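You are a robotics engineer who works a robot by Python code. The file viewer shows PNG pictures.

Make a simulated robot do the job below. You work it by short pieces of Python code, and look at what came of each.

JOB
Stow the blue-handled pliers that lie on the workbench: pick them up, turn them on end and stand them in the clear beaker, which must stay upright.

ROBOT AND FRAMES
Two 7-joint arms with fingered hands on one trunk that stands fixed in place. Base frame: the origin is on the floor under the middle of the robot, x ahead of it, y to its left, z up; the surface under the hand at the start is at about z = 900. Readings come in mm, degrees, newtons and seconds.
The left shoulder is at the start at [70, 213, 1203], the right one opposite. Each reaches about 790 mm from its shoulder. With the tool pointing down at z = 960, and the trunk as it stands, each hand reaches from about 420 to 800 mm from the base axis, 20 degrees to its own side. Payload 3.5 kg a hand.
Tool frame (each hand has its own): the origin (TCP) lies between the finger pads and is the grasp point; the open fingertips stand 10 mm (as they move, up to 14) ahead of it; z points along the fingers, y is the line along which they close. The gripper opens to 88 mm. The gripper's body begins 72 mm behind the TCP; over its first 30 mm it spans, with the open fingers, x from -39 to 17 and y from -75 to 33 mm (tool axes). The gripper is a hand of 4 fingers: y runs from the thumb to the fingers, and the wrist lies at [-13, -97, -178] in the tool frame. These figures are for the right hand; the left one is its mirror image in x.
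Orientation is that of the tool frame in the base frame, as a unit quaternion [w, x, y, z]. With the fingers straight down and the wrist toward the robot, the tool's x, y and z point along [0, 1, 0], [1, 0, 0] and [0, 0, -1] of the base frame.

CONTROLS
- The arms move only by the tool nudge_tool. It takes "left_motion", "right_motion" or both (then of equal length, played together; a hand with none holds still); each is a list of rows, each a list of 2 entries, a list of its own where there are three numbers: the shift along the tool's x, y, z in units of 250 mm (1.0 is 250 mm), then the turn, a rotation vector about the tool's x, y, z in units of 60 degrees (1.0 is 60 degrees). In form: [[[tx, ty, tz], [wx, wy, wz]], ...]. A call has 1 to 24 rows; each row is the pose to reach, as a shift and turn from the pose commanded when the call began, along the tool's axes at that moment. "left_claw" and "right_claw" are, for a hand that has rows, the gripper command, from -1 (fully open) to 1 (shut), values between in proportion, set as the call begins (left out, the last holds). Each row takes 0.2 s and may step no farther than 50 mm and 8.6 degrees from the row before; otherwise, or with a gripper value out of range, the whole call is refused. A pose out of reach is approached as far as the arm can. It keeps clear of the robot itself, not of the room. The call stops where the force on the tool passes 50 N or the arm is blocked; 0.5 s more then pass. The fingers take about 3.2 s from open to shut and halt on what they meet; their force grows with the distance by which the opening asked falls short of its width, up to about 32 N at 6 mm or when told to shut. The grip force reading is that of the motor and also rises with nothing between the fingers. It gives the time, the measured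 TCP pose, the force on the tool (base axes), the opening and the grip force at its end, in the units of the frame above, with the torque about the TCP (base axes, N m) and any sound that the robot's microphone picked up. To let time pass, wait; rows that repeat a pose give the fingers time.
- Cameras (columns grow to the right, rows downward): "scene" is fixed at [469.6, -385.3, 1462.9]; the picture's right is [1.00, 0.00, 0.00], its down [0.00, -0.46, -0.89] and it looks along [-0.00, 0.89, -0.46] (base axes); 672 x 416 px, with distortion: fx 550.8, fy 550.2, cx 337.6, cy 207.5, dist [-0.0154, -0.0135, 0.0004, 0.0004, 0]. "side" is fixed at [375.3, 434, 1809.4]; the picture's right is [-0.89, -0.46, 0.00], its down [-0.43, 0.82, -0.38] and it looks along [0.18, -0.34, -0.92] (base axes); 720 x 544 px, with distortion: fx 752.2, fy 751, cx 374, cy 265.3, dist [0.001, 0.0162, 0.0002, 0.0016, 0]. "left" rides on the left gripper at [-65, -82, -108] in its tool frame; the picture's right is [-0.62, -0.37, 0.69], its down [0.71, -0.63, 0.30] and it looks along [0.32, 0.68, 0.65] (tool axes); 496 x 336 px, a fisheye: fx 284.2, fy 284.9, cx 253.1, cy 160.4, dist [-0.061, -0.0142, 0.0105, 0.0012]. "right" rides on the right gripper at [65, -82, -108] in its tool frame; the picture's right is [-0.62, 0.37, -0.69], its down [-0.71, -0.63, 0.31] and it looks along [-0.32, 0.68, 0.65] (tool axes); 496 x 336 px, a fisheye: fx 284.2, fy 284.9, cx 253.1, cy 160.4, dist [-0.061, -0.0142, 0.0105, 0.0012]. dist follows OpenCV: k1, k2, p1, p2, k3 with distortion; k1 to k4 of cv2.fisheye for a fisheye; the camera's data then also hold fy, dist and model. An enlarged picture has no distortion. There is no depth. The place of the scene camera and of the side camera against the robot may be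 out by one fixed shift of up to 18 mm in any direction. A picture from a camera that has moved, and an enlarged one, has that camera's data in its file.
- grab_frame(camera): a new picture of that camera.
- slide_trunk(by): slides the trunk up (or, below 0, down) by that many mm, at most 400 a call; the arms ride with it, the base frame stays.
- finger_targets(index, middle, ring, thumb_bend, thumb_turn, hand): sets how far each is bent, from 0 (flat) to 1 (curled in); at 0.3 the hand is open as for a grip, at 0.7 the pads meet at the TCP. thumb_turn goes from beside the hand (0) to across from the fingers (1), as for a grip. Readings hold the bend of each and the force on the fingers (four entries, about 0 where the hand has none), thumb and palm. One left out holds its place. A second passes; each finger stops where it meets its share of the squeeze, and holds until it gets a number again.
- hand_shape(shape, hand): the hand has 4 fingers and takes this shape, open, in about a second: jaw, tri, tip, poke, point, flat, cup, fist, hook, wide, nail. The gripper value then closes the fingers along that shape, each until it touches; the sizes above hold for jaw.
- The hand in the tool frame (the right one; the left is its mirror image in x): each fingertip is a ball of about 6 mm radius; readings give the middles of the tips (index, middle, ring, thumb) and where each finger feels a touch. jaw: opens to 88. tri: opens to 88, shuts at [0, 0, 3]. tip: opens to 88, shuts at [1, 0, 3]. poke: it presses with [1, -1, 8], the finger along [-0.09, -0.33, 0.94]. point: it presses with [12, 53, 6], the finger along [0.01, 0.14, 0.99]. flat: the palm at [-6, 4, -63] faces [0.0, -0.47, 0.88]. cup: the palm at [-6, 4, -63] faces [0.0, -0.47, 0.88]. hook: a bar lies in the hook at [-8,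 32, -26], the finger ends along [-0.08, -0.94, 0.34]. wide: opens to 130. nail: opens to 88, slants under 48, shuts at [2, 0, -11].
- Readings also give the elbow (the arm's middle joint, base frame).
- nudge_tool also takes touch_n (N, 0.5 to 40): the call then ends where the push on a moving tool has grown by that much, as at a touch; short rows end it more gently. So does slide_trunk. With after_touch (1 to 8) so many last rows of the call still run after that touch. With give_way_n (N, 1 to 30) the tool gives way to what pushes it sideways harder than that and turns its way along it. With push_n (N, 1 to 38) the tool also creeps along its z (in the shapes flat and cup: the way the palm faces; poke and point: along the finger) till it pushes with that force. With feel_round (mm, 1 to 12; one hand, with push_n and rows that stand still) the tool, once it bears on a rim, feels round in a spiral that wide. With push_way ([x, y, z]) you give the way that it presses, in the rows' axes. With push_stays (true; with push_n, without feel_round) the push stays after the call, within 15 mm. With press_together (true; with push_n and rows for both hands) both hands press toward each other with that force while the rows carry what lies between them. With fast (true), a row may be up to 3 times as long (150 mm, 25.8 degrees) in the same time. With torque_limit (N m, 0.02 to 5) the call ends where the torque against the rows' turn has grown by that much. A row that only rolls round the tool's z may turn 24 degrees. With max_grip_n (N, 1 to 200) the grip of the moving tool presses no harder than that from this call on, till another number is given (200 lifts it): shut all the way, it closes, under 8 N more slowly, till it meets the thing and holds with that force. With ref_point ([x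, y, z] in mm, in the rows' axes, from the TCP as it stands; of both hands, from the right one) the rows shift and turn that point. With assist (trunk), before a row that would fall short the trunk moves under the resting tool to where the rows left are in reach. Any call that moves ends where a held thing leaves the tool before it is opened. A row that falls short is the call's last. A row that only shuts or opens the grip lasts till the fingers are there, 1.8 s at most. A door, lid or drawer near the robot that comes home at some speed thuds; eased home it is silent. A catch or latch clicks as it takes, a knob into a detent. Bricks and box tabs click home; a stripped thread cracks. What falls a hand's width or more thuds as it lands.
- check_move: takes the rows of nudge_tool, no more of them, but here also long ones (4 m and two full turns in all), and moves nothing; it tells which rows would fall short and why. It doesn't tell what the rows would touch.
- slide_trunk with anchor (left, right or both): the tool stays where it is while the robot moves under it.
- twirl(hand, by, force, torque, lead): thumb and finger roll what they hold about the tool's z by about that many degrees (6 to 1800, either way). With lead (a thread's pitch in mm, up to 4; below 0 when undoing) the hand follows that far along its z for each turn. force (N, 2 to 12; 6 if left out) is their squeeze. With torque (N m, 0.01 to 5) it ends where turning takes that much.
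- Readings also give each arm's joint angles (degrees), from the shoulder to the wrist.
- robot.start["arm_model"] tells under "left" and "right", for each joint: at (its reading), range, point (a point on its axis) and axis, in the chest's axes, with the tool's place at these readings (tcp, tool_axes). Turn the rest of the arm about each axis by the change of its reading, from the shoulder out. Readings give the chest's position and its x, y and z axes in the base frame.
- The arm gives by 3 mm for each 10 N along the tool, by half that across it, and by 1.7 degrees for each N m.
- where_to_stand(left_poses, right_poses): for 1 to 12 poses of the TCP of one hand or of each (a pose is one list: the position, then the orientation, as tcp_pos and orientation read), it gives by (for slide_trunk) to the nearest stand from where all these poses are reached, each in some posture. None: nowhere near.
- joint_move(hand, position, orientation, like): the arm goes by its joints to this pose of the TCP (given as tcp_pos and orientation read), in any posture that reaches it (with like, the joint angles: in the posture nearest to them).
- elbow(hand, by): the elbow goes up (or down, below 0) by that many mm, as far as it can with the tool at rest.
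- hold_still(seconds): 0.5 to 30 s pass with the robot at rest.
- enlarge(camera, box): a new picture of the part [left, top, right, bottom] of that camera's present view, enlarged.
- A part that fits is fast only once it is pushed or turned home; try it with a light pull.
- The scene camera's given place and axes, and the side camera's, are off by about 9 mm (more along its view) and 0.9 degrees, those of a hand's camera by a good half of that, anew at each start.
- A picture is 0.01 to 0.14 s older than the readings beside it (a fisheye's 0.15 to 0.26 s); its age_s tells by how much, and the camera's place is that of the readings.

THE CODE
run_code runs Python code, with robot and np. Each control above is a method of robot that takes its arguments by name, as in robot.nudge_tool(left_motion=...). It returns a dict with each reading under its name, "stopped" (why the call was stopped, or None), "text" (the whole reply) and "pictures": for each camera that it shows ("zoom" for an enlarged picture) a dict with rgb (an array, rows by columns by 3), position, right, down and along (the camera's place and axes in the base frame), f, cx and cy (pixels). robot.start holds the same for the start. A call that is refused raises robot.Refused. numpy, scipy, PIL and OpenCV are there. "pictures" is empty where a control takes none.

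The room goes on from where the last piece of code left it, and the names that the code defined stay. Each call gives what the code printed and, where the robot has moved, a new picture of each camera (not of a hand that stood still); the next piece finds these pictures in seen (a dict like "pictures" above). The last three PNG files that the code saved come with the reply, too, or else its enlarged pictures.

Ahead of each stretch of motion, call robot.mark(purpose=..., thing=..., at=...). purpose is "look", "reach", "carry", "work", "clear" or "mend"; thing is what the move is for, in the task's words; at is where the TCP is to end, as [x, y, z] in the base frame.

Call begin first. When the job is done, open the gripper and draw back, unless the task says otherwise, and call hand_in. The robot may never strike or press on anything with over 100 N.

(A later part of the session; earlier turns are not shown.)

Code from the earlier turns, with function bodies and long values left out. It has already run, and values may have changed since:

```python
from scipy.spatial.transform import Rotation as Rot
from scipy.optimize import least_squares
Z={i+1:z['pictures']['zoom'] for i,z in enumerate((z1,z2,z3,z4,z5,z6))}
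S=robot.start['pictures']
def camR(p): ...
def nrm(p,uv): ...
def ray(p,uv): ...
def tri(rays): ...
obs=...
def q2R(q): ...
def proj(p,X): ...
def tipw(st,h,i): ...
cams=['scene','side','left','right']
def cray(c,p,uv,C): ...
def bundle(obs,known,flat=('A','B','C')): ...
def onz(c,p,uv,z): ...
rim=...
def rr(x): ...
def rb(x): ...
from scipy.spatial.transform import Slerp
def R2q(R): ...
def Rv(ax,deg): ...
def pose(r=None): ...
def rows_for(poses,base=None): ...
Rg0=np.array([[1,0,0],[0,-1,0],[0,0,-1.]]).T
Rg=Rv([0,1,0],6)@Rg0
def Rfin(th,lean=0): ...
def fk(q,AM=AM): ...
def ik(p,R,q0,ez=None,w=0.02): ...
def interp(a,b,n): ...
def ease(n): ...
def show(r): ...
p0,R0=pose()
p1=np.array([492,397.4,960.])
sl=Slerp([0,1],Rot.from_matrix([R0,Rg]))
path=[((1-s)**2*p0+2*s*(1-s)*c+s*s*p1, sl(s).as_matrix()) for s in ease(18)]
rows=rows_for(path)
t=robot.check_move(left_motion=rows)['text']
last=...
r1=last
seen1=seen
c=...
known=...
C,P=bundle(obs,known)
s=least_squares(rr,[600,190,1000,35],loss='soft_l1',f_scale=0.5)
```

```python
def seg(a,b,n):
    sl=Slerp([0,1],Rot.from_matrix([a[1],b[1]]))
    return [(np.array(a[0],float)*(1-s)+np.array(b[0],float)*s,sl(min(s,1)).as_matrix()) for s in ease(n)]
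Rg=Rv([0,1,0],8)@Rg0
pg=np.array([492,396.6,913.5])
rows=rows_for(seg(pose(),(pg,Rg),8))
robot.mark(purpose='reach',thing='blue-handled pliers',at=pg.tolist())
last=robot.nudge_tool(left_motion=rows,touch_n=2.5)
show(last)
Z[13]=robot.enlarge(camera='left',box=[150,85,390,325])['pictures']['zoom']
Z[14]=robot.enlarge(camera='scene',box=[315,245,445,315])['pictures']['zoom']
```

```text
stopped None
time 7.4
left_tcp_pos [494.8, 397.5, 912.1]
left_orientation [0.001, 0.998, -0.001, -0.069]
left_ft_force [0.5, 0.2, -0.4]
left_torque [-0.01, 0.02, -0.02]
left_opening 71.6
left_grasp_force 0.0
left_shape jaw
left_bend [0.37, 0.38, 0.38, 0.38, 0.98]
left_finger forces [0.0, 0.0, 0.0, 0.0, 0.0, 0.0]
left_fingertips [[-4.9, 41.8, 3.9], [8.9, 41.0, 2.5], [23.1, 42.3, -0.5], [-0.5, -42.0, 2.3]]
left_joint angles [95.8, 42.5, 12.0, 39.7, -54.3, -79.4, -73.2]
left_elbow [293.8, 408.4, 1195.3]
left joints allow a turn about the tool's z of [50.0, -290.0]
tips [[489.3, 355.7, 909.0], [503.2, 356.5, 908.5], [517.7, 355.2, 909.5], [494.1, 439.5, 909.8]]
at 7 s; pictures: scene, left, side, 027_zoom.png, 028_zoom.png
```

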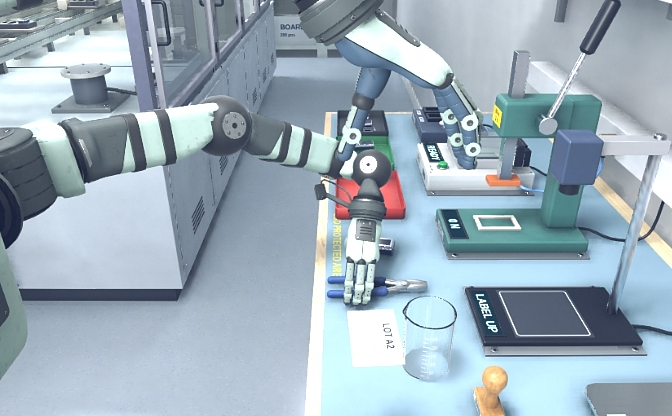

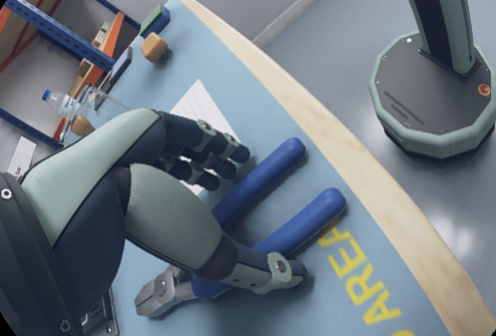

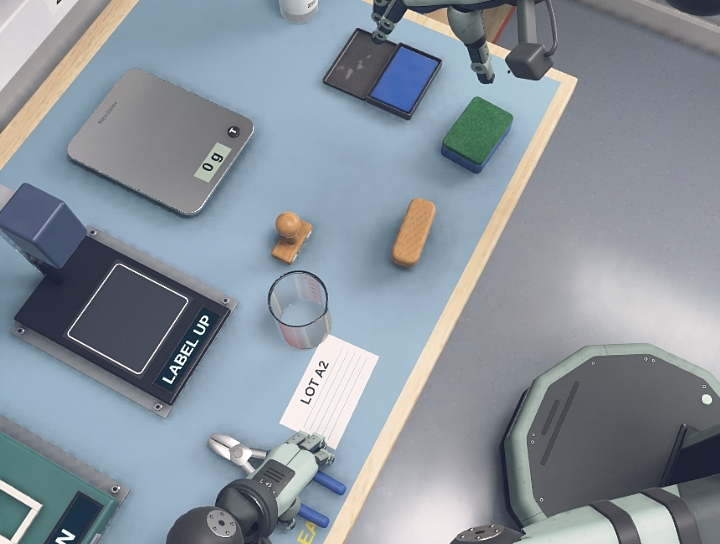

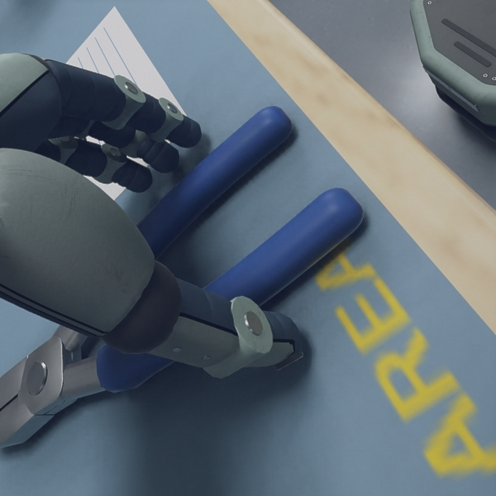

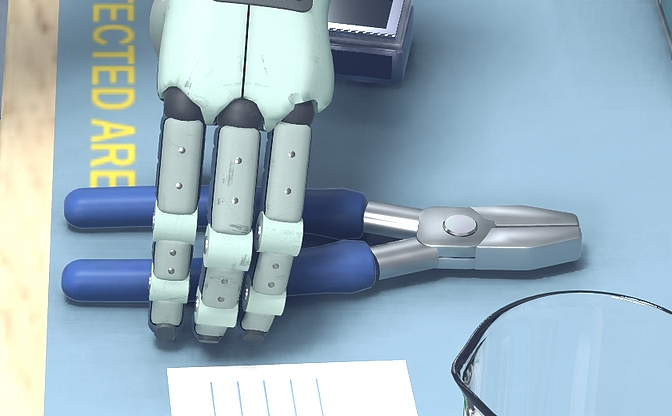

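```python
r2=last
p0,R0=pose(robot.start); pc=S['left']
tc=R0.T@(pc['position']-p0); Rc=R0.T@camR(pc)
print(tc)
def pose_from_cam(p):
    R=camR(p)@Rc.T; return p['position']-R@tc,R
for n,p in (('seen1',seen1['left']),('Z10',Z[10]),('Z13',Z[13]),('seen',seen['left'])):
    a,b=pose_from_cam(p); print(n,a.round(1),np.round(R2q(b),4))
def tipc(p,r,i):
    a,b=pose_from_cam(p); return a+b@np.array(r['left_fingertips'][i])
known=known[:6]+[('left',Z[10],(152,130),tipc(Z[10],r1,0)),('left',Z[10],(129,156),tipc(Z[10],r1,1)),('left',Z[10],(102,177),tipc(Z[10],r1,2)),('left',Z[10],(247,339),tipc(Z[10],r1,3)),
('scene',Z[11],(158,245),tipc(Z[10],r1,0)),('scene',Z[11],(204,246),tipc(Z[10],r1,1)),('scene',Z[11],(250,245),tipc(Z[10],r1,2))]
obs['e1'].append(('left',Z[13],(272,124)));obs['e2'].append(('left',Z[13],(339,213)));obs['piv'].append(('left',Z[13],(36.5,379)));obs['C'].append(('left',Z[13],(114.5,7)))
C,P=bundle(obs,known)
s=least_squares(rr,[600,190,1000,35],loss='soft_l1',f_scale=0.5);print(s.x,np.round(s.fun,1))
print([tipc(Z[13],r2,i).round(1) for i in range(4)])
```

```text
[ -66.90718194  -82.70718194 -108.37763173]
seen1 [493.6 395.4 962.5] [-0.0011  0.9986  0.0014 -0.0532]
Z10 [493.6 395.4 962.5] [-0.0011  0.9986  0.0014 -0.0532]
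Z13 [495.4 397.2 912.5] [ 0.001   0.9975 -0.0013 -0.0706]
seen [495.4 397.2 912.5] [ 0.001   0.9975 -0.0013 -0.0706]
cost 119.03943656832173
scene [  6.11 -10.41   1.09  -0.52   0.04   0.15]
side [ -7.13   3.57 -11.51   0.29  -0.24  -0.03]
left [ 1.14  2.19 -1.54 -0.19 -0.24 -0.45]
right [ 3.62  0.94  2.25  0.22  0.28 -0.26]
A [489.5 337.8 902.2] [0.4 0.5 0.6] [0.2, 0.8, 0.5, 0.9]
B [565.3 342.4 901.9] [0.5 0.6 0.6] [0.3, 1.0, 0.2, 0.6, 0.7]
C [496.2 212.2 901.9] [0.5 0.6 0.6] [0.2, 0.4, 0.5, 0.5, 1.8, 1.9]
piv [588.3 397.6 914.2] [0.5 0.6 0.7] [0.5, 0.6, 1.7, 0.3, 1.4, 2.7]
s1 [705.3 239.8 908.1] [0.7 0.9 0.9] [0.6, 0.5, 0.4, 1.2]
s2 [704.1 395.8 908.1] [0.7 0.9 0.9] [0.9, 0.9, 1.4, 0.7]
s3 [914.6 238.9 908.2] [1.7 1.5 1. ] [0.3, 0.3]
e1 [461.8 376.4 907. ] [0.4 0.5 0.6] [0.2, 0.6, 1.5, 1.3]
e2 [462.  417.7 906.6] [0.4 0.5 0.7] [0.4, 0.5, 1.8, 2.1]
[600.73109625 217.80588665 995.77659151  34.45180123] [-0.4 -0.4  0.1 -0.2  0.3  0.3  0.6 -0.5 -0.5  0.7 -0.4  0.5  1.7 -0.2
 -0.1 -0.8 -0.6  0.3 -0.3 -1.6  1.3  0.6 -0.2  3.7]
[array([489.9, 355.4, 909.4]), array([503.7, 356.2, 908.8]), array([518.2, 354.9, 909.8]), array([494.7, 439.2, 910.2])]
at 7 s; pictures: none, as the robot has not moved
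```

```python
print(robot.start['chest position'],r1['chest position'],r2['chest position'])
for r in (robot.start,r1,r2): print(fk(r['left_joint angles'])[0].round(1),r['left_tcp_pos'])
tc=np.array([-65,-82,-108.])
stops=[(Z[5],robot.start),(Z[10],r1),(Z[13],r2)]
def stop_of(p):
    for i,(q_,r) in enumerate(stops):
        if np.allclose(q_['position'],p['position'],atol=0.2): return i
ktip=[('scene',Z[8],(177,348),0,3),('scene',Z[8],(476,354),0,0),
('left',Z[10],(152,130),1,0),('left',Z[10],(129,156),1,1),('left',Z[10],(102,177),1,2),('left',Z[10],(247,339),1,3),
('scene',Z[11],(158,245),1,0),('scene',Z[11],(204,246),1,1),('scene',Z[11],(250,245),1,2),
('scene',Z[14],(166,320),2,0),('scene',Z[14],(210,322),2,1),('scene',Z[14],(257,320),2,2)]
kn=[k for k in known[:6] if k[1] is not Z[8]]
def bundle2():
    keys=list(obs); ns=len(stops)
    def unpack(x):
        return {c:x[6*i:6*i+6] for i,c in enumerate(cams)},x[24:24+3*ns].reshape(-1,3),{k:x[24+3*ns+3*i:27+3*ns+3*i] for i,k in enumerate(keys)}
    def res(x):
        C,D,P=unpack(x); r=[]
        def cr(c,p,uv):
            o,d=cray(c,p,uv,C)
            return (o+D[stop_of(p)] if c=='left' else o),d
        for c in cams:
            s=(10,0.7) if c in('scene','side') else (3.5,0.35)
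            r+=list(C[c][:3]/s[0])+list(C[c][3:]/s[1])
        for i,(p,rd) in enumerate(stops):
            r+=list(D[i]/1.2)+list((pose_from_cam(p)[0]+D[i]-rd['left_tcp_pos'])/1.2)
        for k in keys:
            for c,p,uv in obs[k]:
                o,d=cr(c,p,uv); v=P[k]-o
                r+=list(np.cross(v,d)/max(0.4,np.linalg.norm(v)/p['f']*0.7))
        for c,p,uv,X in kn:
            o,d=cr(c,p,uv); r+=list(np.cross(X-o,d)/1.5)
        for c,p,uv,si,ti in ktip:
            o,d=cr(c,p,uv); r+=list(np.cross(tipc(*stops[si],ti)+D[si]-o,d)/1.0)
        zs=np.array([P[k][2] for k in 'ABC']); r+=list((zs-zs.mean())/0.2)
        zs=np.array([P[k][2] for k in ('s1','s2','s3')]); r+=list((zs-zs.mean())/0.5)
        return np.array(r)
    s=least_squares(res,np.r_[np.zeros(24+3*ns),np.concatenate([tri([ray(p,uv) for c,p,uv in obs[k]])[0] for k in keys])])
    C,D,P=unpack(s.x); print('cost',s.cost)
    for c in cams: print(c,C[c].round(2))
    for i,(p,rd) in enumerate(stops): print('stop',i,(pose_from_cam(p)[0]+D[i]).round(1),rd['left_tcp_pos'],D[i].round(1))
    for k in keys: print(k,P[k].round(1))
    return C,D,P
C,D,P=bundle2()
rim=rim[:3]
s=least_squares(rr,[600,190,1000,35],loss='soft_l1',f_scale=0.5);print(s.x,np.round(s.fun,1))
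print([(tipc(Z[13],r2,i)+D[2]).round(1) for i in range(4)])
```

```text
[2.0, 2.4, 1202.8] [4.2, 2.6, 1202.9] [4.1, 2.6, 1202.9]
[ 297.1  442.4 1251.5] [300.1, 443.7, 1249.4]
[487.9 394.7 965.6] [489.4, 395.6, 962.7]
[491.1 396.2 915.1] [494.8, 397.5, 912.1]
cost 31.071715533059255
scene [ 7.05 -9.11  4.78 -0.37 -0.1   0.34]
side [-8.25 -4.01 -9.3  -0.36 -0.11  0.02]
left [ 2.81  2.08 -1.54 -0.22 -0.39 -0.02]
right [ 1.5   0.56  1.75  0.15  0.13 -0.21]
stop 0 [ 300.2  443.  1250.2] [300.1, 443.7, 1249.4] [0.8 1.2 0.4]
stop 1 [491.1 397.3 961.5] [489.4, 395.6, 962.7] [-0.7  1.2 -1.6]
stop 2 [493.2 396.  913.6] [494.8, 397.5, 912.1] [-0.3 -2.   0.5]
A [487.7 340.4 902.2]
B [563.3 344.7 901.9]
C [494.1 214.8 902. ]
piv [585.8 398.7 915.4]
s1 [702.5 241.8 908. ]
s2 [701.6 397.4 908.4]
s3 [910.  240.7 908.4]
e1 [460.2 378.4 908.2]
e2 [460.4 419.3 908.1]
[598.50147058 219.7782044  995.37058243  34.35586539] [ 0.1 -0.4 -0.6 -0.1  0.7  0.7  0.1 -0.  -0.1  0.4 -0.2  1.   1.2 -0.1
  0.2 -0.8 -0.8  0.4 -0.1 -1.7]
[array([487.7, 354.2, 910.5]), array([501.6, 355. , 910. ]), array([516.1, 353.6, 910.9]), array([492.5, 438. , 911.3])]
at 7 s; pictures: none, as the robot has not moved
```

```python
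def wrows(ds,R=None):
    R=pose()[1] if R is None else R
    return [[(R.T@np.array(d,float)/250).tolist(),[0,0,0]] for d in ds]
robot.mark(purpose='reach',thing='blue-handled pliers',at=[493.5,398.6,911])
last=robot.nudge_tool(left_motion=wrows([[0,1.3,-0.8],[0,2,-1.5],[0,2,-2.0]],Rg),touch_n=1.5)
show(last)
```

```text
stopped stopped in row 3 (left hand): the force on the tool changed by as much as was asked; the commanded pose now lies on the row's line, as far along as the tool got
time 8.5
left_tcp_pos [495.6, 399.3, 911.6]
left_orientation [0.001, 0.998, -0.001, -0.069]
left_ft_force [-0.4, -0.8, 1.3]
left_torque [-0.05, -0.01, -0.01]
left_opening 71.7
left_grasp_force 0.1
left_shape jaw
left_bend [0.37, 0.38, 0.38, 0.38, 0.98]
left_finger forces [0.0, 0.7, 0.0, 0.0, 0.0, 0.0]
left_fingertips [[-4.9, 41.8, 3.9], [8.8, 42.4, 3.2], [23.1, 42.3, -0.5], [-0.5, -42.0, 2.3]]
left_touch [None, [13.2, 43.4, 9.5], None, None]
left_joint angles [95.3, 42.7, 12.8, 39.2, -53.7, -79.9, -73.8]
left_elbow [291.0, 408.0, 1196.1]
left joints allow a turn about the tool's z of [40.0, -290.0]
tips [[490.1, 357.5, 908.5], [503.8, 356.9, 907.3], [518.5, 357.0, 909.0], [494.9, 441.3, 909.3]]
at 9 s; pictures: scene, side
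```

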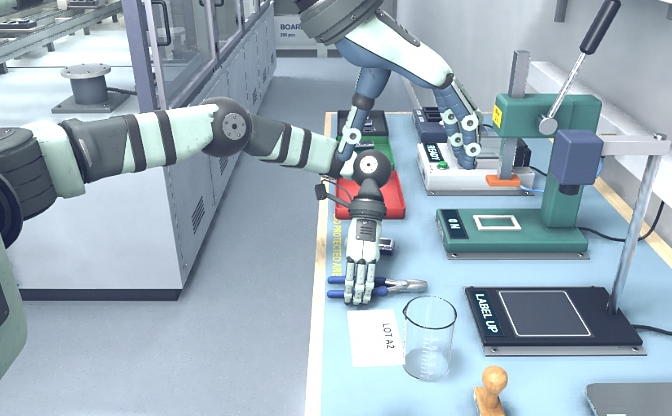

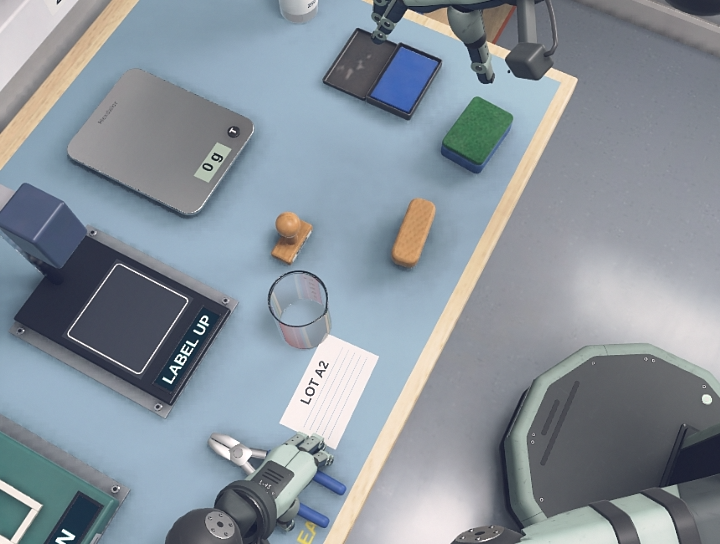

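```python
robot.mark(purpose='reach',thing='blue-handled pliers',at=[494.5,398.8,912])
last=robot.nudge_tool(left_motion=wrows([[0,0,0.4],[0,0,0.4]],Rg),left_claw=1)
show(last)
Z[15]=robot.enlarge(camera='left',box=[120,85,390,325])['pictures']['zoom']
Z[16]=robot.enlarge(camera='scene',box=[315,245,445,315])['pictures']['zoom']
```

```text
stopped None
time 10.7
left_tcp_pos [494.3, 400.5, 912.6]
left_orientation [0.0, 0.998, -0.002, -0.068]
left_ft_force [0.0, -0.5, 1.6]
left_torque [0.07, 0.03, -0.06]
left_opening 39.9
left_grasp_force 32.0
left_shape jaw
left_bend [0.48, 0.48, 0.49, 0.55, 1.0]
left_finger forces [17.2, 9.2, 3.7, 0.0, 31.3, 0.0]
left_fingertips [[-5.1, 29.8, 3.3], [9.9, 30.6, 3.4], [23.8, 28.0, -0.5], [-1.4, -29.2, 2.3]]
left_touch [[-5.5, 26.5, 4.6], [10.5, 26.9, 4.0], [23.3, 26.2, 0.5], [-0.4, -26.3, 2.2]]
left_joint angles [95.5, 42.7, 12.7, 39.1, -53.6, -80.2, -73.8]
left_elbow [293.8, 408.2, 1195.5]
left joints allow a turn about the tool's z of [40.0, -290.0]
tips [[488.7, 370.7, 910.0], [503.5, 369.9, 907.9], [517.8, 372.4, 909.9], [492.7, 429.7, 910.5]]
at 11 s; pictures: scene, left, side, 033_zoom.png, 034_zoom.png
```

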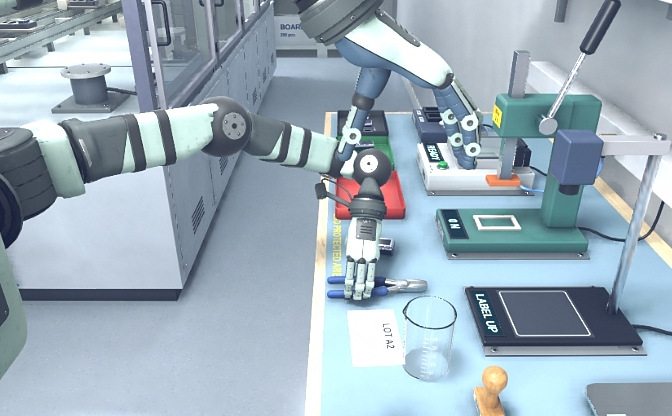

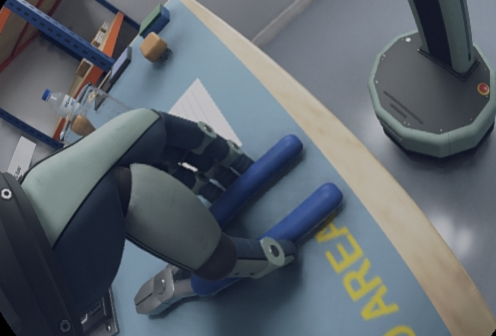

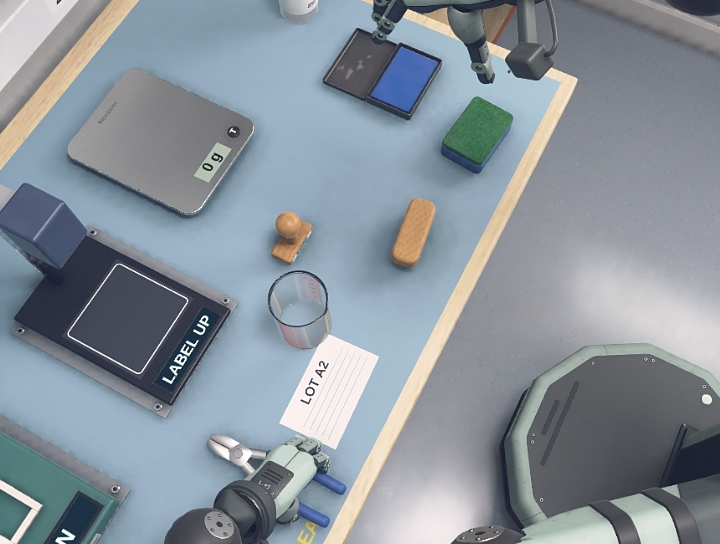

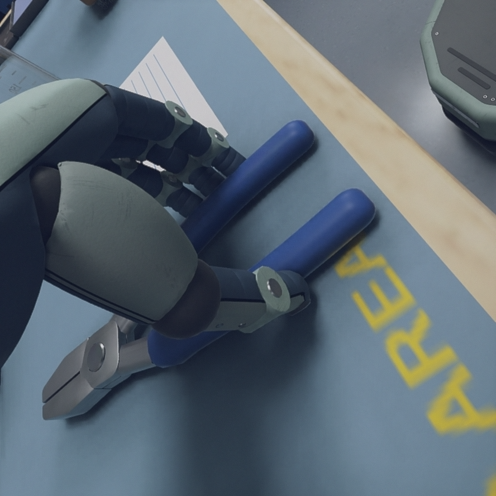

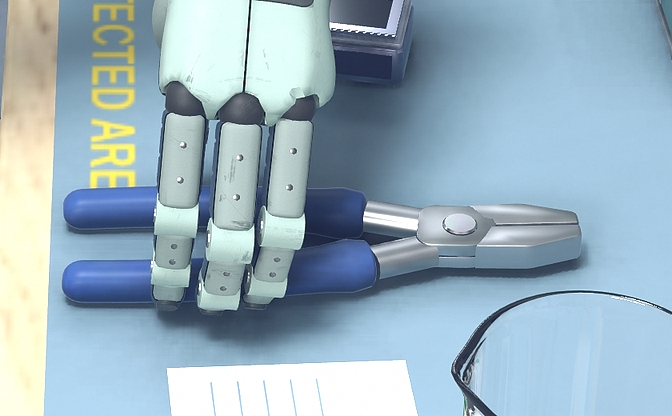

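```python
r3=last
robot.mark(purpose='carry',thing='blue-handled pliers',at=[494.5,399,955])
last=robot.nudge_tool(left_motion=wrows([[0,0,43*s] for s in ease(7)],Rg))
show(last)
Z[17]=robot.enlarge(camera='left',box=[120,85,390,325])['pictures']['zoom']
Z[18]=robot.enlarge(camera='scene',box=[315,225,445,305])['pictures']['zoom']
```

```text
stopped None
time 12.4
left_tcp_pos [494.3, 400.8, 956.0]
left_orientation [0.002, 0.998, 0.0, -0.069]
left_ft_force [0.2, 0.0, -1.4]
left_torque [0.04, 0.08, -0.02]
left_opening 38.1
left_grasp_force 32.2
left_shape jaw
left_bend [0.49, 0.48, 0.5, 0.55, 0.99]
left_finger forces [17.6, 8.2, 3.8, 0.1, 29.8, 0.0]
left_fingertips [[-5.1, 29.8, 3.3], [9.9, 30.6, 3.4], [22.4, 29.1, 1.4], [-0.6, -30.2, 2.8]]
left_touch [[-5.1, 27.1, 3.8], [9.8, 26.5, 4.5], [23.1, 24.3, 2.0], [-1.0, -27.0, 3.3]]
left_joint angles [103.6, 43.4, 9.0, 43.5, -56.9, -81.9, -68.8]
left_elbow [289.2, 412.4, 1225.4]
left joints allow a turn about the tool's z of [0.0, -310.0]
tips [[488.8, 371.0, 953.6], [503.6, 370.2, 951.4], [516.3, 371.7, 951.6], [493.3, 431.0, 953.2]]
at 12 s; pictures: scene, left, side, 037_zoom.png, 038_zoom.png
```

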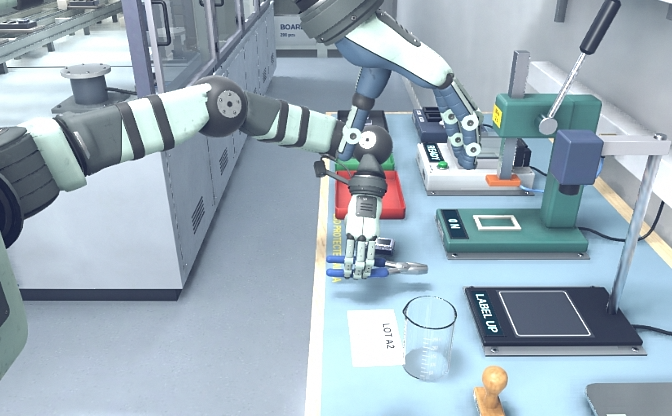

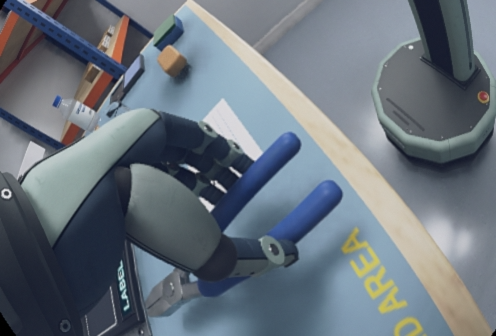

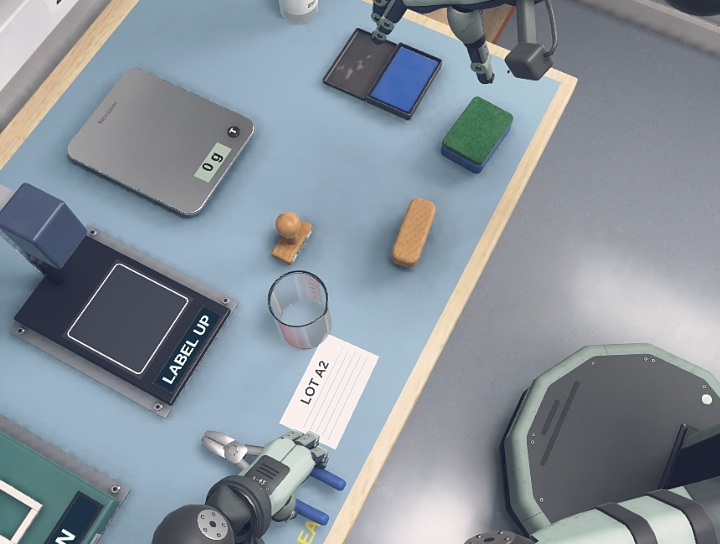

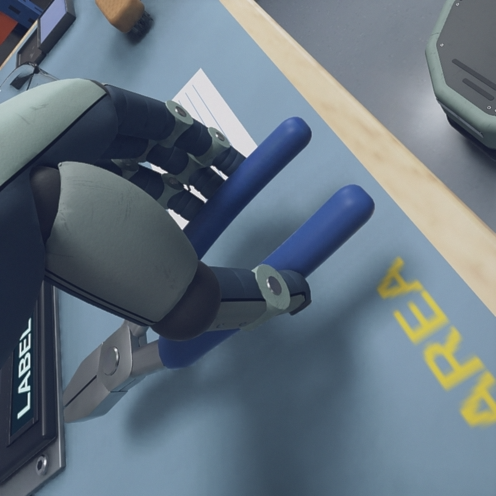

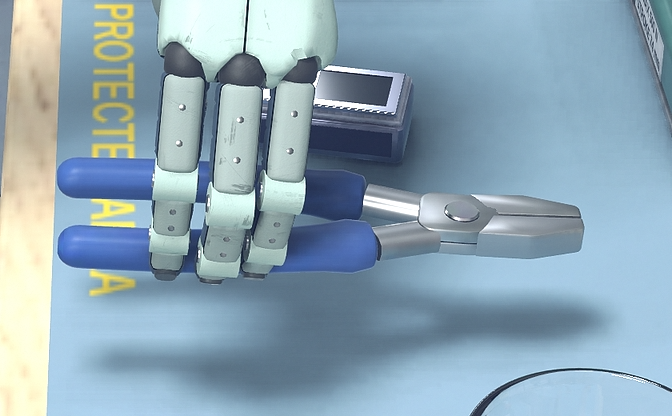

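```python
r4=last
Z[19]=robot.enlarge(camera='side',box=[190,410,365,540])['pictures']['zoom']
print(tri([cray('side',seen['side'],(235,451.5),C),cray('scene',Z[18],(461,210),C),cray('left',Z[17],(110,361),C)]))
nose,e=tri([cray('side',seen['side'],(204,437),C),cray('scene',Z[18],(580,216),C),cray('left',Z[17],(65,406),C)]);print(nose,e)
e1=tri([cray('scene',Z[18],(79,246),C),cray('left',Z[17],(294,133),C)]);e2=tri([cray('scene',Z[18],(78,178),C),cray('left',Z[17],(353,206),C)]);print(e1,e2)
pc0=np.array([494.3,399.8,955.5])
nose_t=Rg.T@(nose-[0,0,4.5]-pc0); end_t=Rg.T@((e1[0]+e2[0])/2-pc0); print(nose_t,end_t)
BK=np.array([598.5,219.5])
def Rtool(th,pitch):
    t=np.radians(th); z=np.array([np.cos(t),-np.sin(t),0]); x=np.array([0,0,-1.]); y=np.cross(z,x)
    return np.array([x,y,z]).T@Rv([0,1,0],pitch)
Rh=Rtool(42,3)
ph=np.r_[BK,1018]-Rh@nose_t; print(ph,Rh@(end_t-nose_t))
def bez(Ps,s):
    Ps=[np.array(p,float) for p in Ps]
    while len(Ps)>1: Ps=[a*(1-s)+b*s for a,b in zip(Ps[:-1],Ps[1:])]
    return Ps[0]
sl=Slerp([0,1],Rot.from_matrix([Rg,Rh]))
path=[(bez([pc0,pc0+[0,0,110],ph+[-60,100,15],ph],s),sl(min(s,1)).as_matrix()) for s in ease(24)]
for (p,R),(pp,RR) in zip(path,[(pc0,Rg)]+path): print(p.round(),(p+R@nose_t).round(),round(np.degrees(Rot.from_matrix(RR.T@R).magnitude()),1))
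print(robot.check_move(left_motion=rows_for(path,(pc0,Rg)))['text'])
```

```text
(array([583.66981245, 401.57026667, 950.18842487]), [1.9, 0.7, 1.5])
[623.22519489 402.77615894 946.69131245] [0.4, 0.4, 0.3]
(array([459.93547929, 378.60814455, 952.14644973]), [0.1, 0.1]) (array([459.11831787, 419.67758693, 951.27924693]), [0.2, 0.2])
[129.52271508  -2.97615894  -4.76375085] [-33.90762235   0.65713426   8.58977573]
[ 609.06429639  213.99268168 1147.09589324] [ 18.6974799  -11.94620827 162.50749224]
[494. 400. 957.] [623. 404. 943.] 0.6
[494. 400. 961.] [623. 407. 946.] 1.9
[495. 399. 968.] [623. 411. 951.] 3.1
[495. 399. 977.] [622. 416. 958.] 4.3
[496. 397. 989.] [621. 423. 965.] 5.4
[ 498.  395. 1003.] [619. 428. 974.] 6.4
[ 500.  390. 1018.] [617. 433. 982.] 7.3
[ 504.  385. 1034.] [615. 436. 990.] 8.0
[ 508.  377. 1051.] [611. 436. 998.] 8.7
[ 514.  368. 1067.] [ 608.  433. 1005.] 9.2
[ 521.  357. 1083.] [ 603.  426. 1011.] 9.5
[ 529.  344. 1098.] [ 599.  415. 1015.] 9.7
[ 538.  330. 1111.] [ 596.  400. 1019.] 9.7
[ 547.  316. 1123.] [ 593.  382. 1021.] 9.5
[ 556.  300. 1132.] [ 590.  361. 1022.] 9.2
[ 566.  285. 1139.] [ 589.  338. 1023.] 8.7
[ 575.  271. 1144.] [ 589.  315. 1023.] 8.0
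[ 583.  257. 1147.] [ 590.  293. 1022.] 7.3
[ 591.  244. 1148.] [ 592.  272. 1022.] 6.4
[ 597.  234. 1149.] [ 593.  254. 1021.] 5.4
[ 602.  225. 1148.] [ 595.  239. 1020.] 4.3
[ 606.  219. 1148.] [ 597.  228. 1019.] 3.1
[ 608.  215. 1147.] [ 598.  222. 1018.] 1.9
[ 609.  214. 1147.] [ 598.  220. 1018.] 0.6
every row is in reach
left fingertips at the last pose, as now bent (base frame): [[630.0, 233.0, 1152.0], [629.0, 234.0, 1137.0], [626.0, 235.0, 1124.0], [589.0, 189.0, 1148.0]]
at 12 s; pictures: scene, side, 040_zoom.png
```

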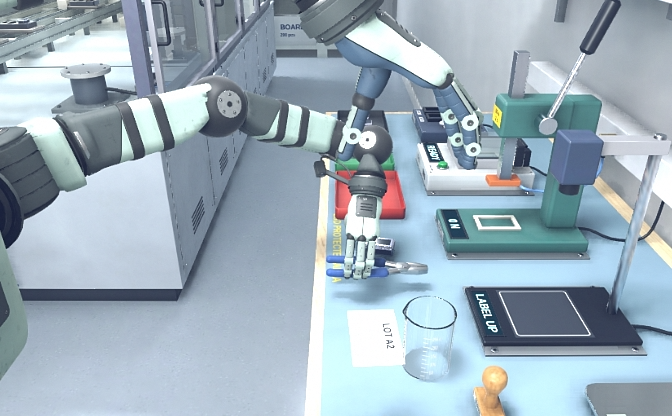

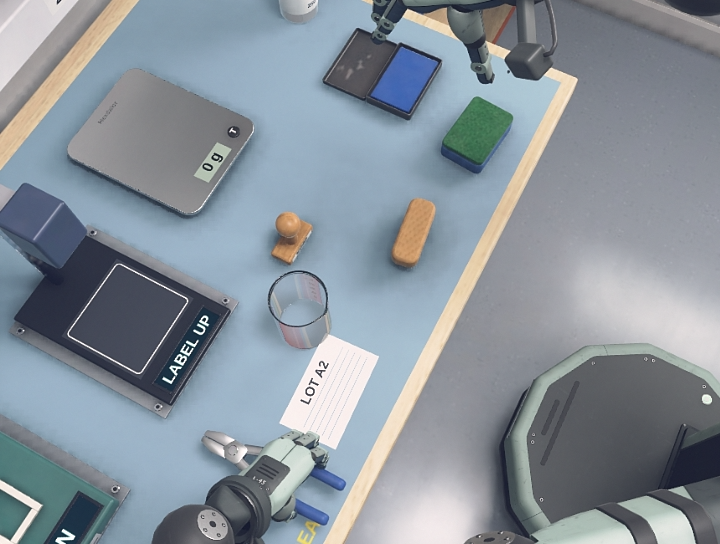

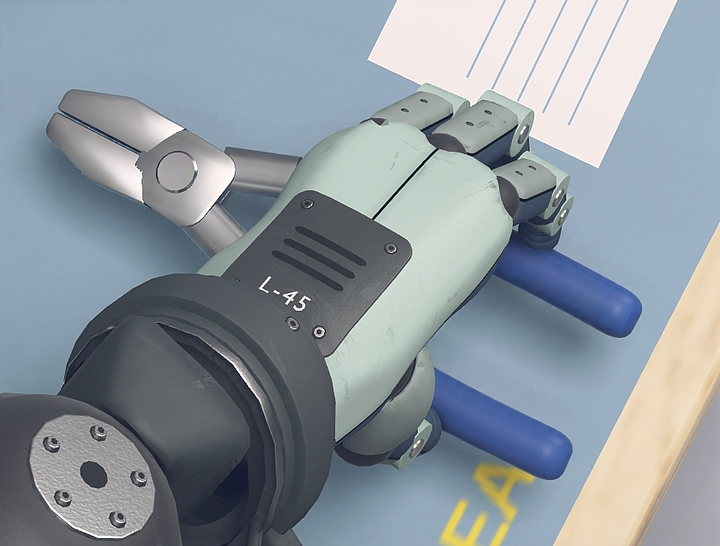

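```python
def trap(n,k):
    v=np.minimum(1,np.minimum(np.arange(n)+0.7,n-1-np.arange(n)+0.7)/k); return np.cumsum(v)/v.sum()
path=[(bez([pc0,pc0+[0,0,110],ph+[-60,100,18],ph],s),sl(min(s,1)).as_matrix()) for s in trap(24,4.5)]
rows=rows_for(path,(pc0,Rg))
t=robot.check_move(left_motion=rows)['text'];print(t)
if t.startswith('every'):
    robot.mark(purpose='carry',thing='blue-handled pliers',at=ph.round(1).tolist())
    last=robot.nudge_tool(left_motion=rows); r5=last
    show(last)
    Z[20]=robot.enlarge(camera='left',box=[60,85,390,335])['pictures']['zoom']
    Z[21]=robot.enlarge(camera='scene',box=[370,190,500,390])['pictures']['zoom']
    Z[22]=robot.enlarge(camera='side',box=[200,190,380,370])['pictures']['zoom']
```

```text
every row is in reach
left fingertips at the last pose, as now bent (base frame): [[630.0, 233.0, 1152.0], [629.0, 234.0, 1137.0], [626.0, 235.0, 1124.0], [589.0, 189.0, 1148.0]]
stopped None
time 18.7
left_tcp_pos [607.5, 212.6, 1146.4]
left_orientation [0.644, 0.265, 0.673, -0.248]
left_ft_force [0.3, 0.2, -2.6]
left_torque [0.0, -0.01, -0.03]
left_opening 38.3
left_grasp_force 32.3
left_shape jaw
left_bend [0.49, 0.48, 0.5, 0.55, 1.0]
left_finger forces [16.7, 9.2, 4.3, 0.0, 30.3, 0.0]
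left_fingertips [[-3.8, 28.9, 2.3], [9.3, 29.8, 2.6], [24.2, 29.1, 0.3], [-0.7, -29.9, 2.6]]
left_touch [[-4.0, 26.6, 3.9], [8.6, 27.2, 3.5], [23.0, 24.9, 0.3], [0.0, -27.0, 3.4]]
left_joint angles [104.8, 64.1, 55.5, 119.6, -23.9, 47.2, -6.8]
left_elbow [221.3, 469.5, 1224.3]
left joints allow a turn about the tool's z of [230.0, -210.0]
tips [[628.9, 232.2, 1150.3], [629.3, 233.1, 1137.2], [626.7, 234.7, 1122.4], [589.2, 188.8, 1146.8]]
at 19 s; pictures: scene, left, side, 045_zoom.png, 046_zoom.png, 047_zoom.png
```

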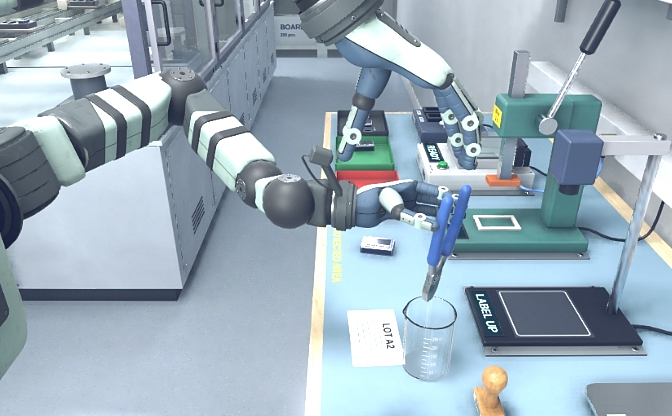

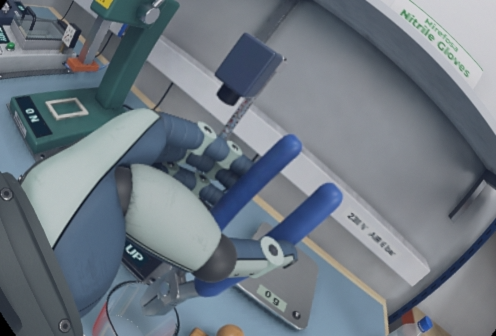

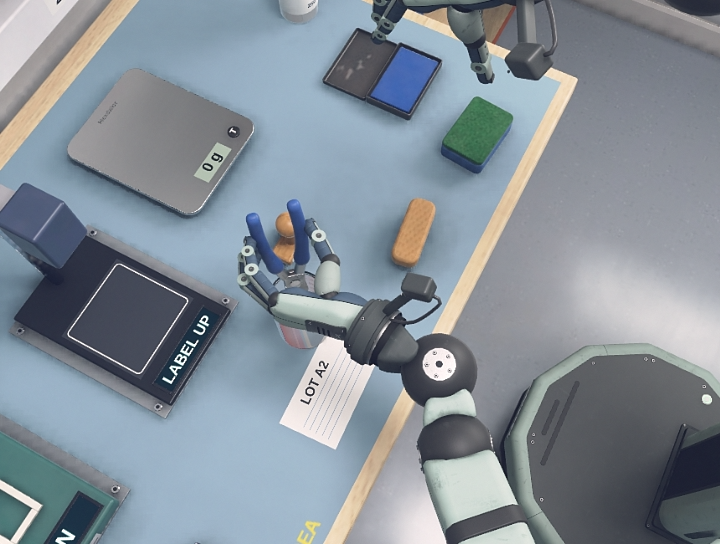

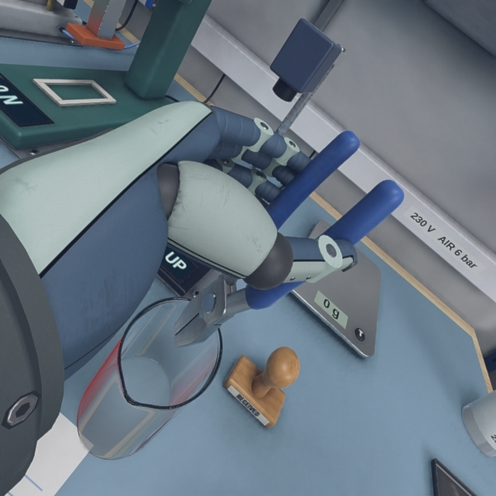

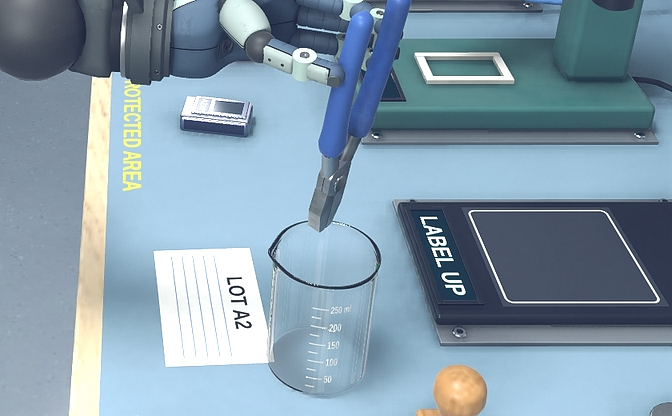

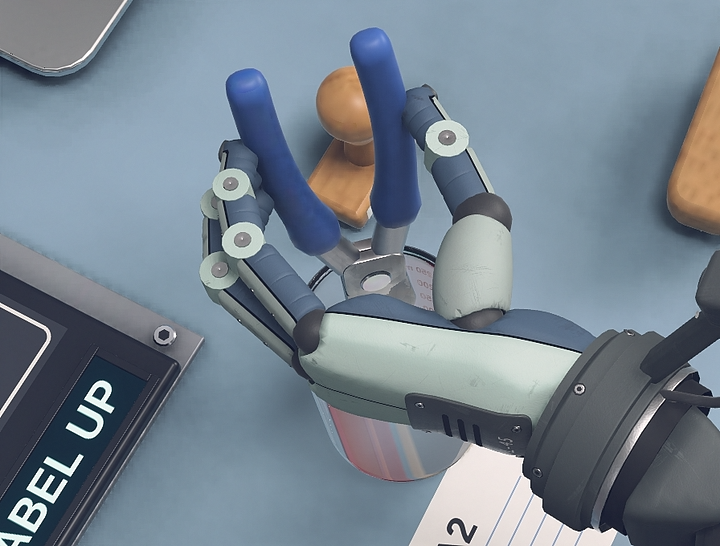

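```python
nose,e=tri([cray('scene',Z[21],(317,227),C),cray('left',Z[20],(180,341),C)]);print('nose',nose,e)
e1=tri([cray('side',Z[22],(248,92),C),cray('left',Z[20],(345,144),C),cray('scene',seen['scene'],(465.5,190),C)])
e2=tri([cray('side',Z[22],(372,52),C),cray('left',Z[20],(386,197),C),cray('scene',Z[21],(362,22),C)]);print(e1,e2)
print('piv',tri([cray('side',Z[22],(375,281),C),cray('left',Z[20],(207,302),C)]))
rim2=[('left',Z[20],[(170,299),(120,350),(220,350),(170,407),(140,314),(203,390)])]
print([ (onz('left',Z[20],uv,995.4)[:2]-BK).round(1).tolist()+[np.linalg.norm(onz('left',Z[20],uv,995.4)[:2]-BK).round(1)] for uv in rim2[0][2]])
ax=(e1[0]+e2[0])/2-nose; print(ax,np.linalg.norm(ax))
zh=np.array([np.cos(np.radians(42)),-np.sin(np.radians(42)),0]); yh=np.cross([0,0,1],zh)
print('lean',np.degrees(np.arctan2(ax@zh,ax[2])),np.degrees(np.arctan2(ax@yh,ax[2])),'nose off',(nose-np.r_[BK,0])@zh,(nose-np.r_[BK,0])@yh)
for s_ in (75,95,105): 
    X=nose+ax/np.linalg.norm(ax)*s_-np.r_[BK,0]; print(s_,X@zh,X@yh)
Z[23]=robot.enlarge(camera='scene',box=[395,175,495,335])['pictures']['zoom']
Z[24]=robot.enlarge(camera='left',box=[80,250,230,336])['pictures']['zoom']
```

```text
nose [ 591.70514048  220.65495044 1016.13323737] [0.5, 0.5]
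(array([ 627.21562569,  220.48259551, 1178.46034552]), [0.9, 1.0, 0.7]) (array([ 600.14235401,  190.44334654, 1178.87479753]), [0.8, 1.1, 1.3])
piv (array([ 593.3246272 ,  222.65157413, 1058.36740279]), [0.9, 0.9])
[[22.8, 28.4, np.float64(36.4)], [-21.6, 26.4, np.float64(34.0)], [20.7, -25.8, np.float64(33.1)], [-24.3, -20.0, np.float64(31.5)], [0.9, 35.2, np.float64(35.2)], [-5.8, -31.4, np.float64(31.9)]]
[ 21.97384938 -15.19197941 162.53433415] 164.71507542779494
lean 9.258507225428717 1.2031449223528206 nose off -5.822377380661444 -3.688353034358514
75 6.241714559905467 -2.1340625746664097
95 9.45880574405664 -1.7195851187485218
105 11.067351336132276 -1.512346390789551
at 19 s; pictures: 049_zoom.png, 050_zoom.png
```

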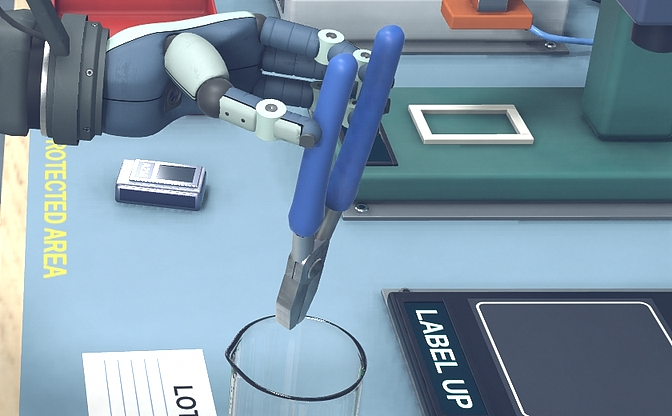

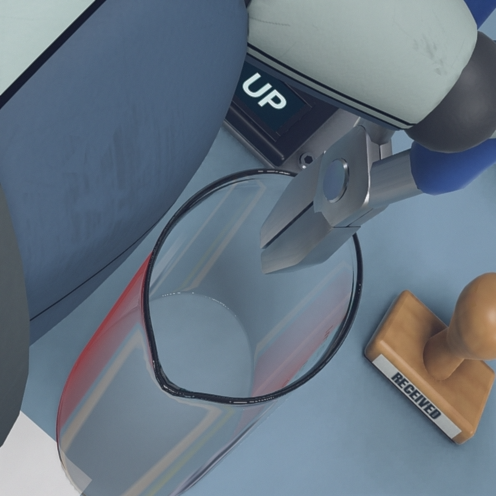

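```python
Ri=Rv(zh,1.2)@Rh
print('side lean after',np.degrees(np.arctan2((Rv(zh,1.2)@ax)@yh,ax[2])))
pi_=ph+3.0*zh+1.3*yh+[0,0,-84]
pa=[(ph+(pi_-ph)*np.array([min(1,1.5*s),min(1,1.5*s),s]),Rv(zh,1.2*s)@Rh) for s in ease(9)]
robot.mark(purpose='carry',thing='blue-handled pliers',at=(pi_+[0,0,-28]).round(1).tolist())
last=robot.nudge_tool(left_motion=rows_for(pa,(ph,Rh)))
print(last['left_tcp_pos'],last['left_ft_force'],last['stopped'])
if last['stopped'] is None and np.linalg.norm(np.array(last['left_ft_force'])-[0,0,-2])<2:
    last=robot.nudge_tool(left_motion=wrows([[0,0,-d] for d in (4,8.5,13,17,20,22,23.5,25,26.5,28,29.5,31)],Ri),touch_n=2)
show(last); r6=last
Z[25]=robot.enlarge(camera='left',box=[60,170,330,335])['pictures']['zoom']
Z[26]=robot.enlarge(camera='scene',box=[380,250,490,390])['pictures']['zoom']
Z[27]=robot.enlarge(camera='side',box=[220,220,380,370])['pictures']['zoom']
```

```text
side lean after 0.0031456158542864775
[610.6, 211.4, 1061.9] [0.5, -0.2, -2.4] None
stopped stopped in row 12 (left hand): the force on the tool changed by as much as was asked; the commanded pose now lies on the row's line, as far along as the tool got
time 23.7
left_tcp_pos [610.6, 213.0, 1035.2]
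left_orientation [0.645, 0.27, 0.673, -0.242]
left_ft_force [0.5, 0.9, -0.5]
left_torque [0.03, -0.04, 0.01]
left_opening 38.2
left_grasp_force 32.0
left_shape jaw
left_bend [0.49, 0.48, 0.5, 0.55, 0.99]
left_finger forces [16.9, 9.0, 4.1, 0.0, 29.9, 0.0]
left_fingertips [[-5.6, 28.9, 2.6], [8.0, 30.4, 2.8], [22.9, 30.1, 0.0], [-0.5, -29.3, 3.7]]
left_touch [[-6.0, 26.5, 3.5], [8.0, 27.4, 3.7], [22.8, 25.1, 1.1], [-1.2, -26.3, 3.1]]
left_joint angles [87.2, 53.6, 47.4, 107.1, -53.8, 42.4, -20.1]
left_elbow [260.1, 439.2, 1173.0]
left joints allow a turn about the tool's z of [170.0, -220.0]
tips [[632.2, 232.3, 1041.3], [633.0, 233.9, 1027.8], [630.4, 236.4, 1013.0], [593.6, 188.9, 1034.8]]
at 24 s; pictures: scene, left, side, 053_zoom.png, 054_zoom.png, 055_zoom.png
```

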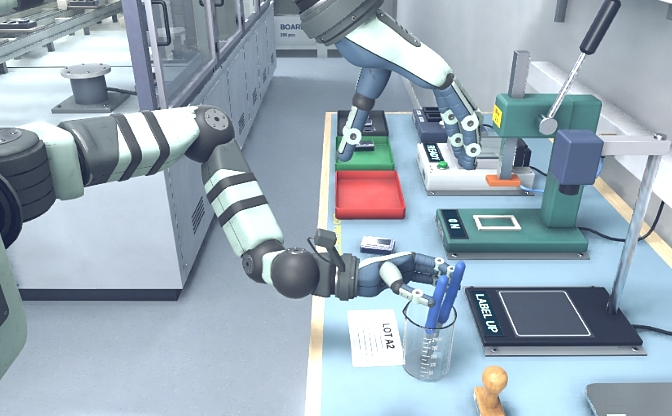

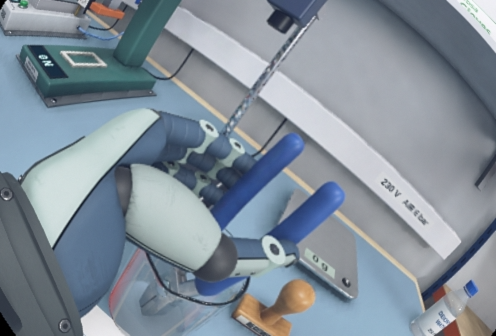

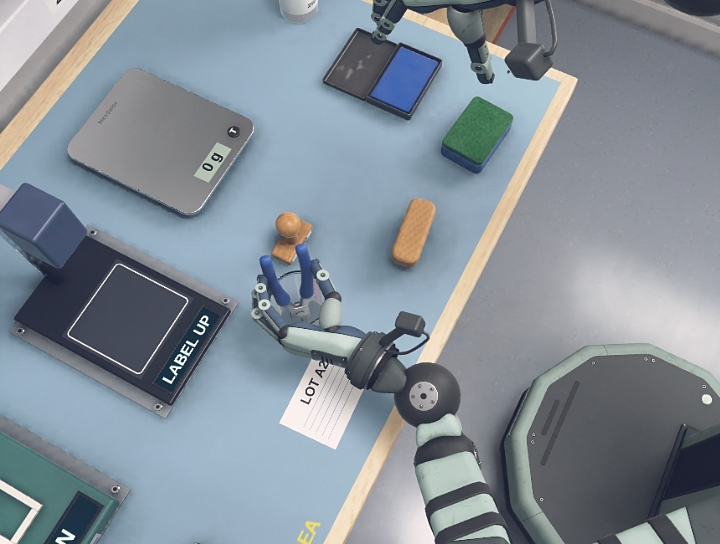

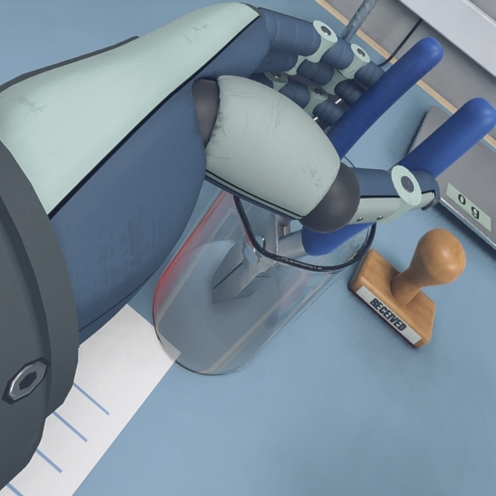

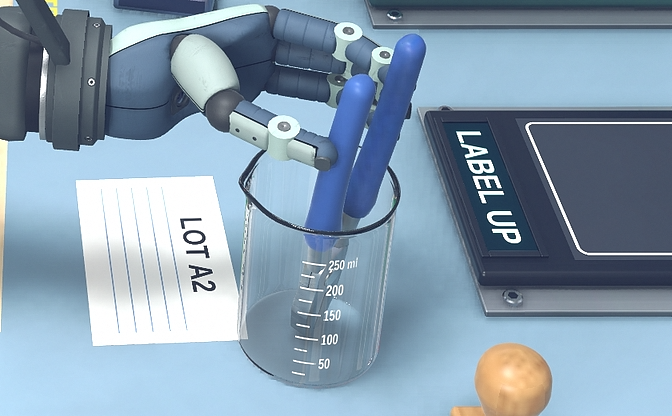

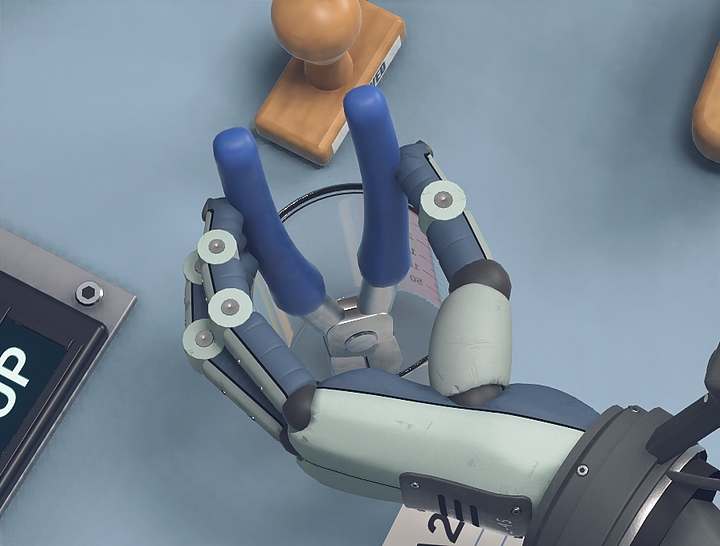

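```python
robot.mark(purpose='clear',thing='blue-handled pliers',at=[610.6,213,1035])
last=robot.nudge_tool(left_motion=[[[0,0,0],[0,0,0]]],left_claw=-1)
show(last)
Z[28]=robot.enlarge(camera='scene',box=[380,250,490,390])['pictures']['zoom']
Z[29]=robot.enlarge(camera='side',box=[220,220,380,370])['pictures']['zoom']
```

```text
stopped None
time 25.6
left_tcp_pos [610.2, 212.3, 1035.9]
left_orientation [0.644, 0.269, 0.674, -0.242]
left_ft_force [-0.5, 1.0, -0.5]
left_mean force [0.26, 0.2, 0.15]
left_torque [-0.01, -0.01, 0.03]
left_opening 82.0
left_grasp_force 0.1
left_shape jaw
left_bend [0.31, 0.3, 0.3, 0.34, 0.97]
left_finger forces [0.1, 0.1, 0.0, 0.0, 0.1, 0.0]
left_fingertips [[-4.5, 47.8, 2.6], [9.0, 50.5, 3.6], [22.2, 49.6, 0.8], [0.3, -51.6, 1.4]]
left_joint angles [87.2, 53.6, 47.3, 107.3, -53.9, 42.4, -20.2]
left_elbow [260.1, 439.2, 1173.0]
left joints allow a turn about the tool's z of [170.0, -220.0]
tips [[644.5, 245.6, 1041.2], [646.7, 247.6, 1027.7], [643.7, 249.5, 1014.7], [576.4, 173.3, 1034.5]]
at 26 s; pictures: scene, left, side, 058_zoom.png, 059_zoom.png
```

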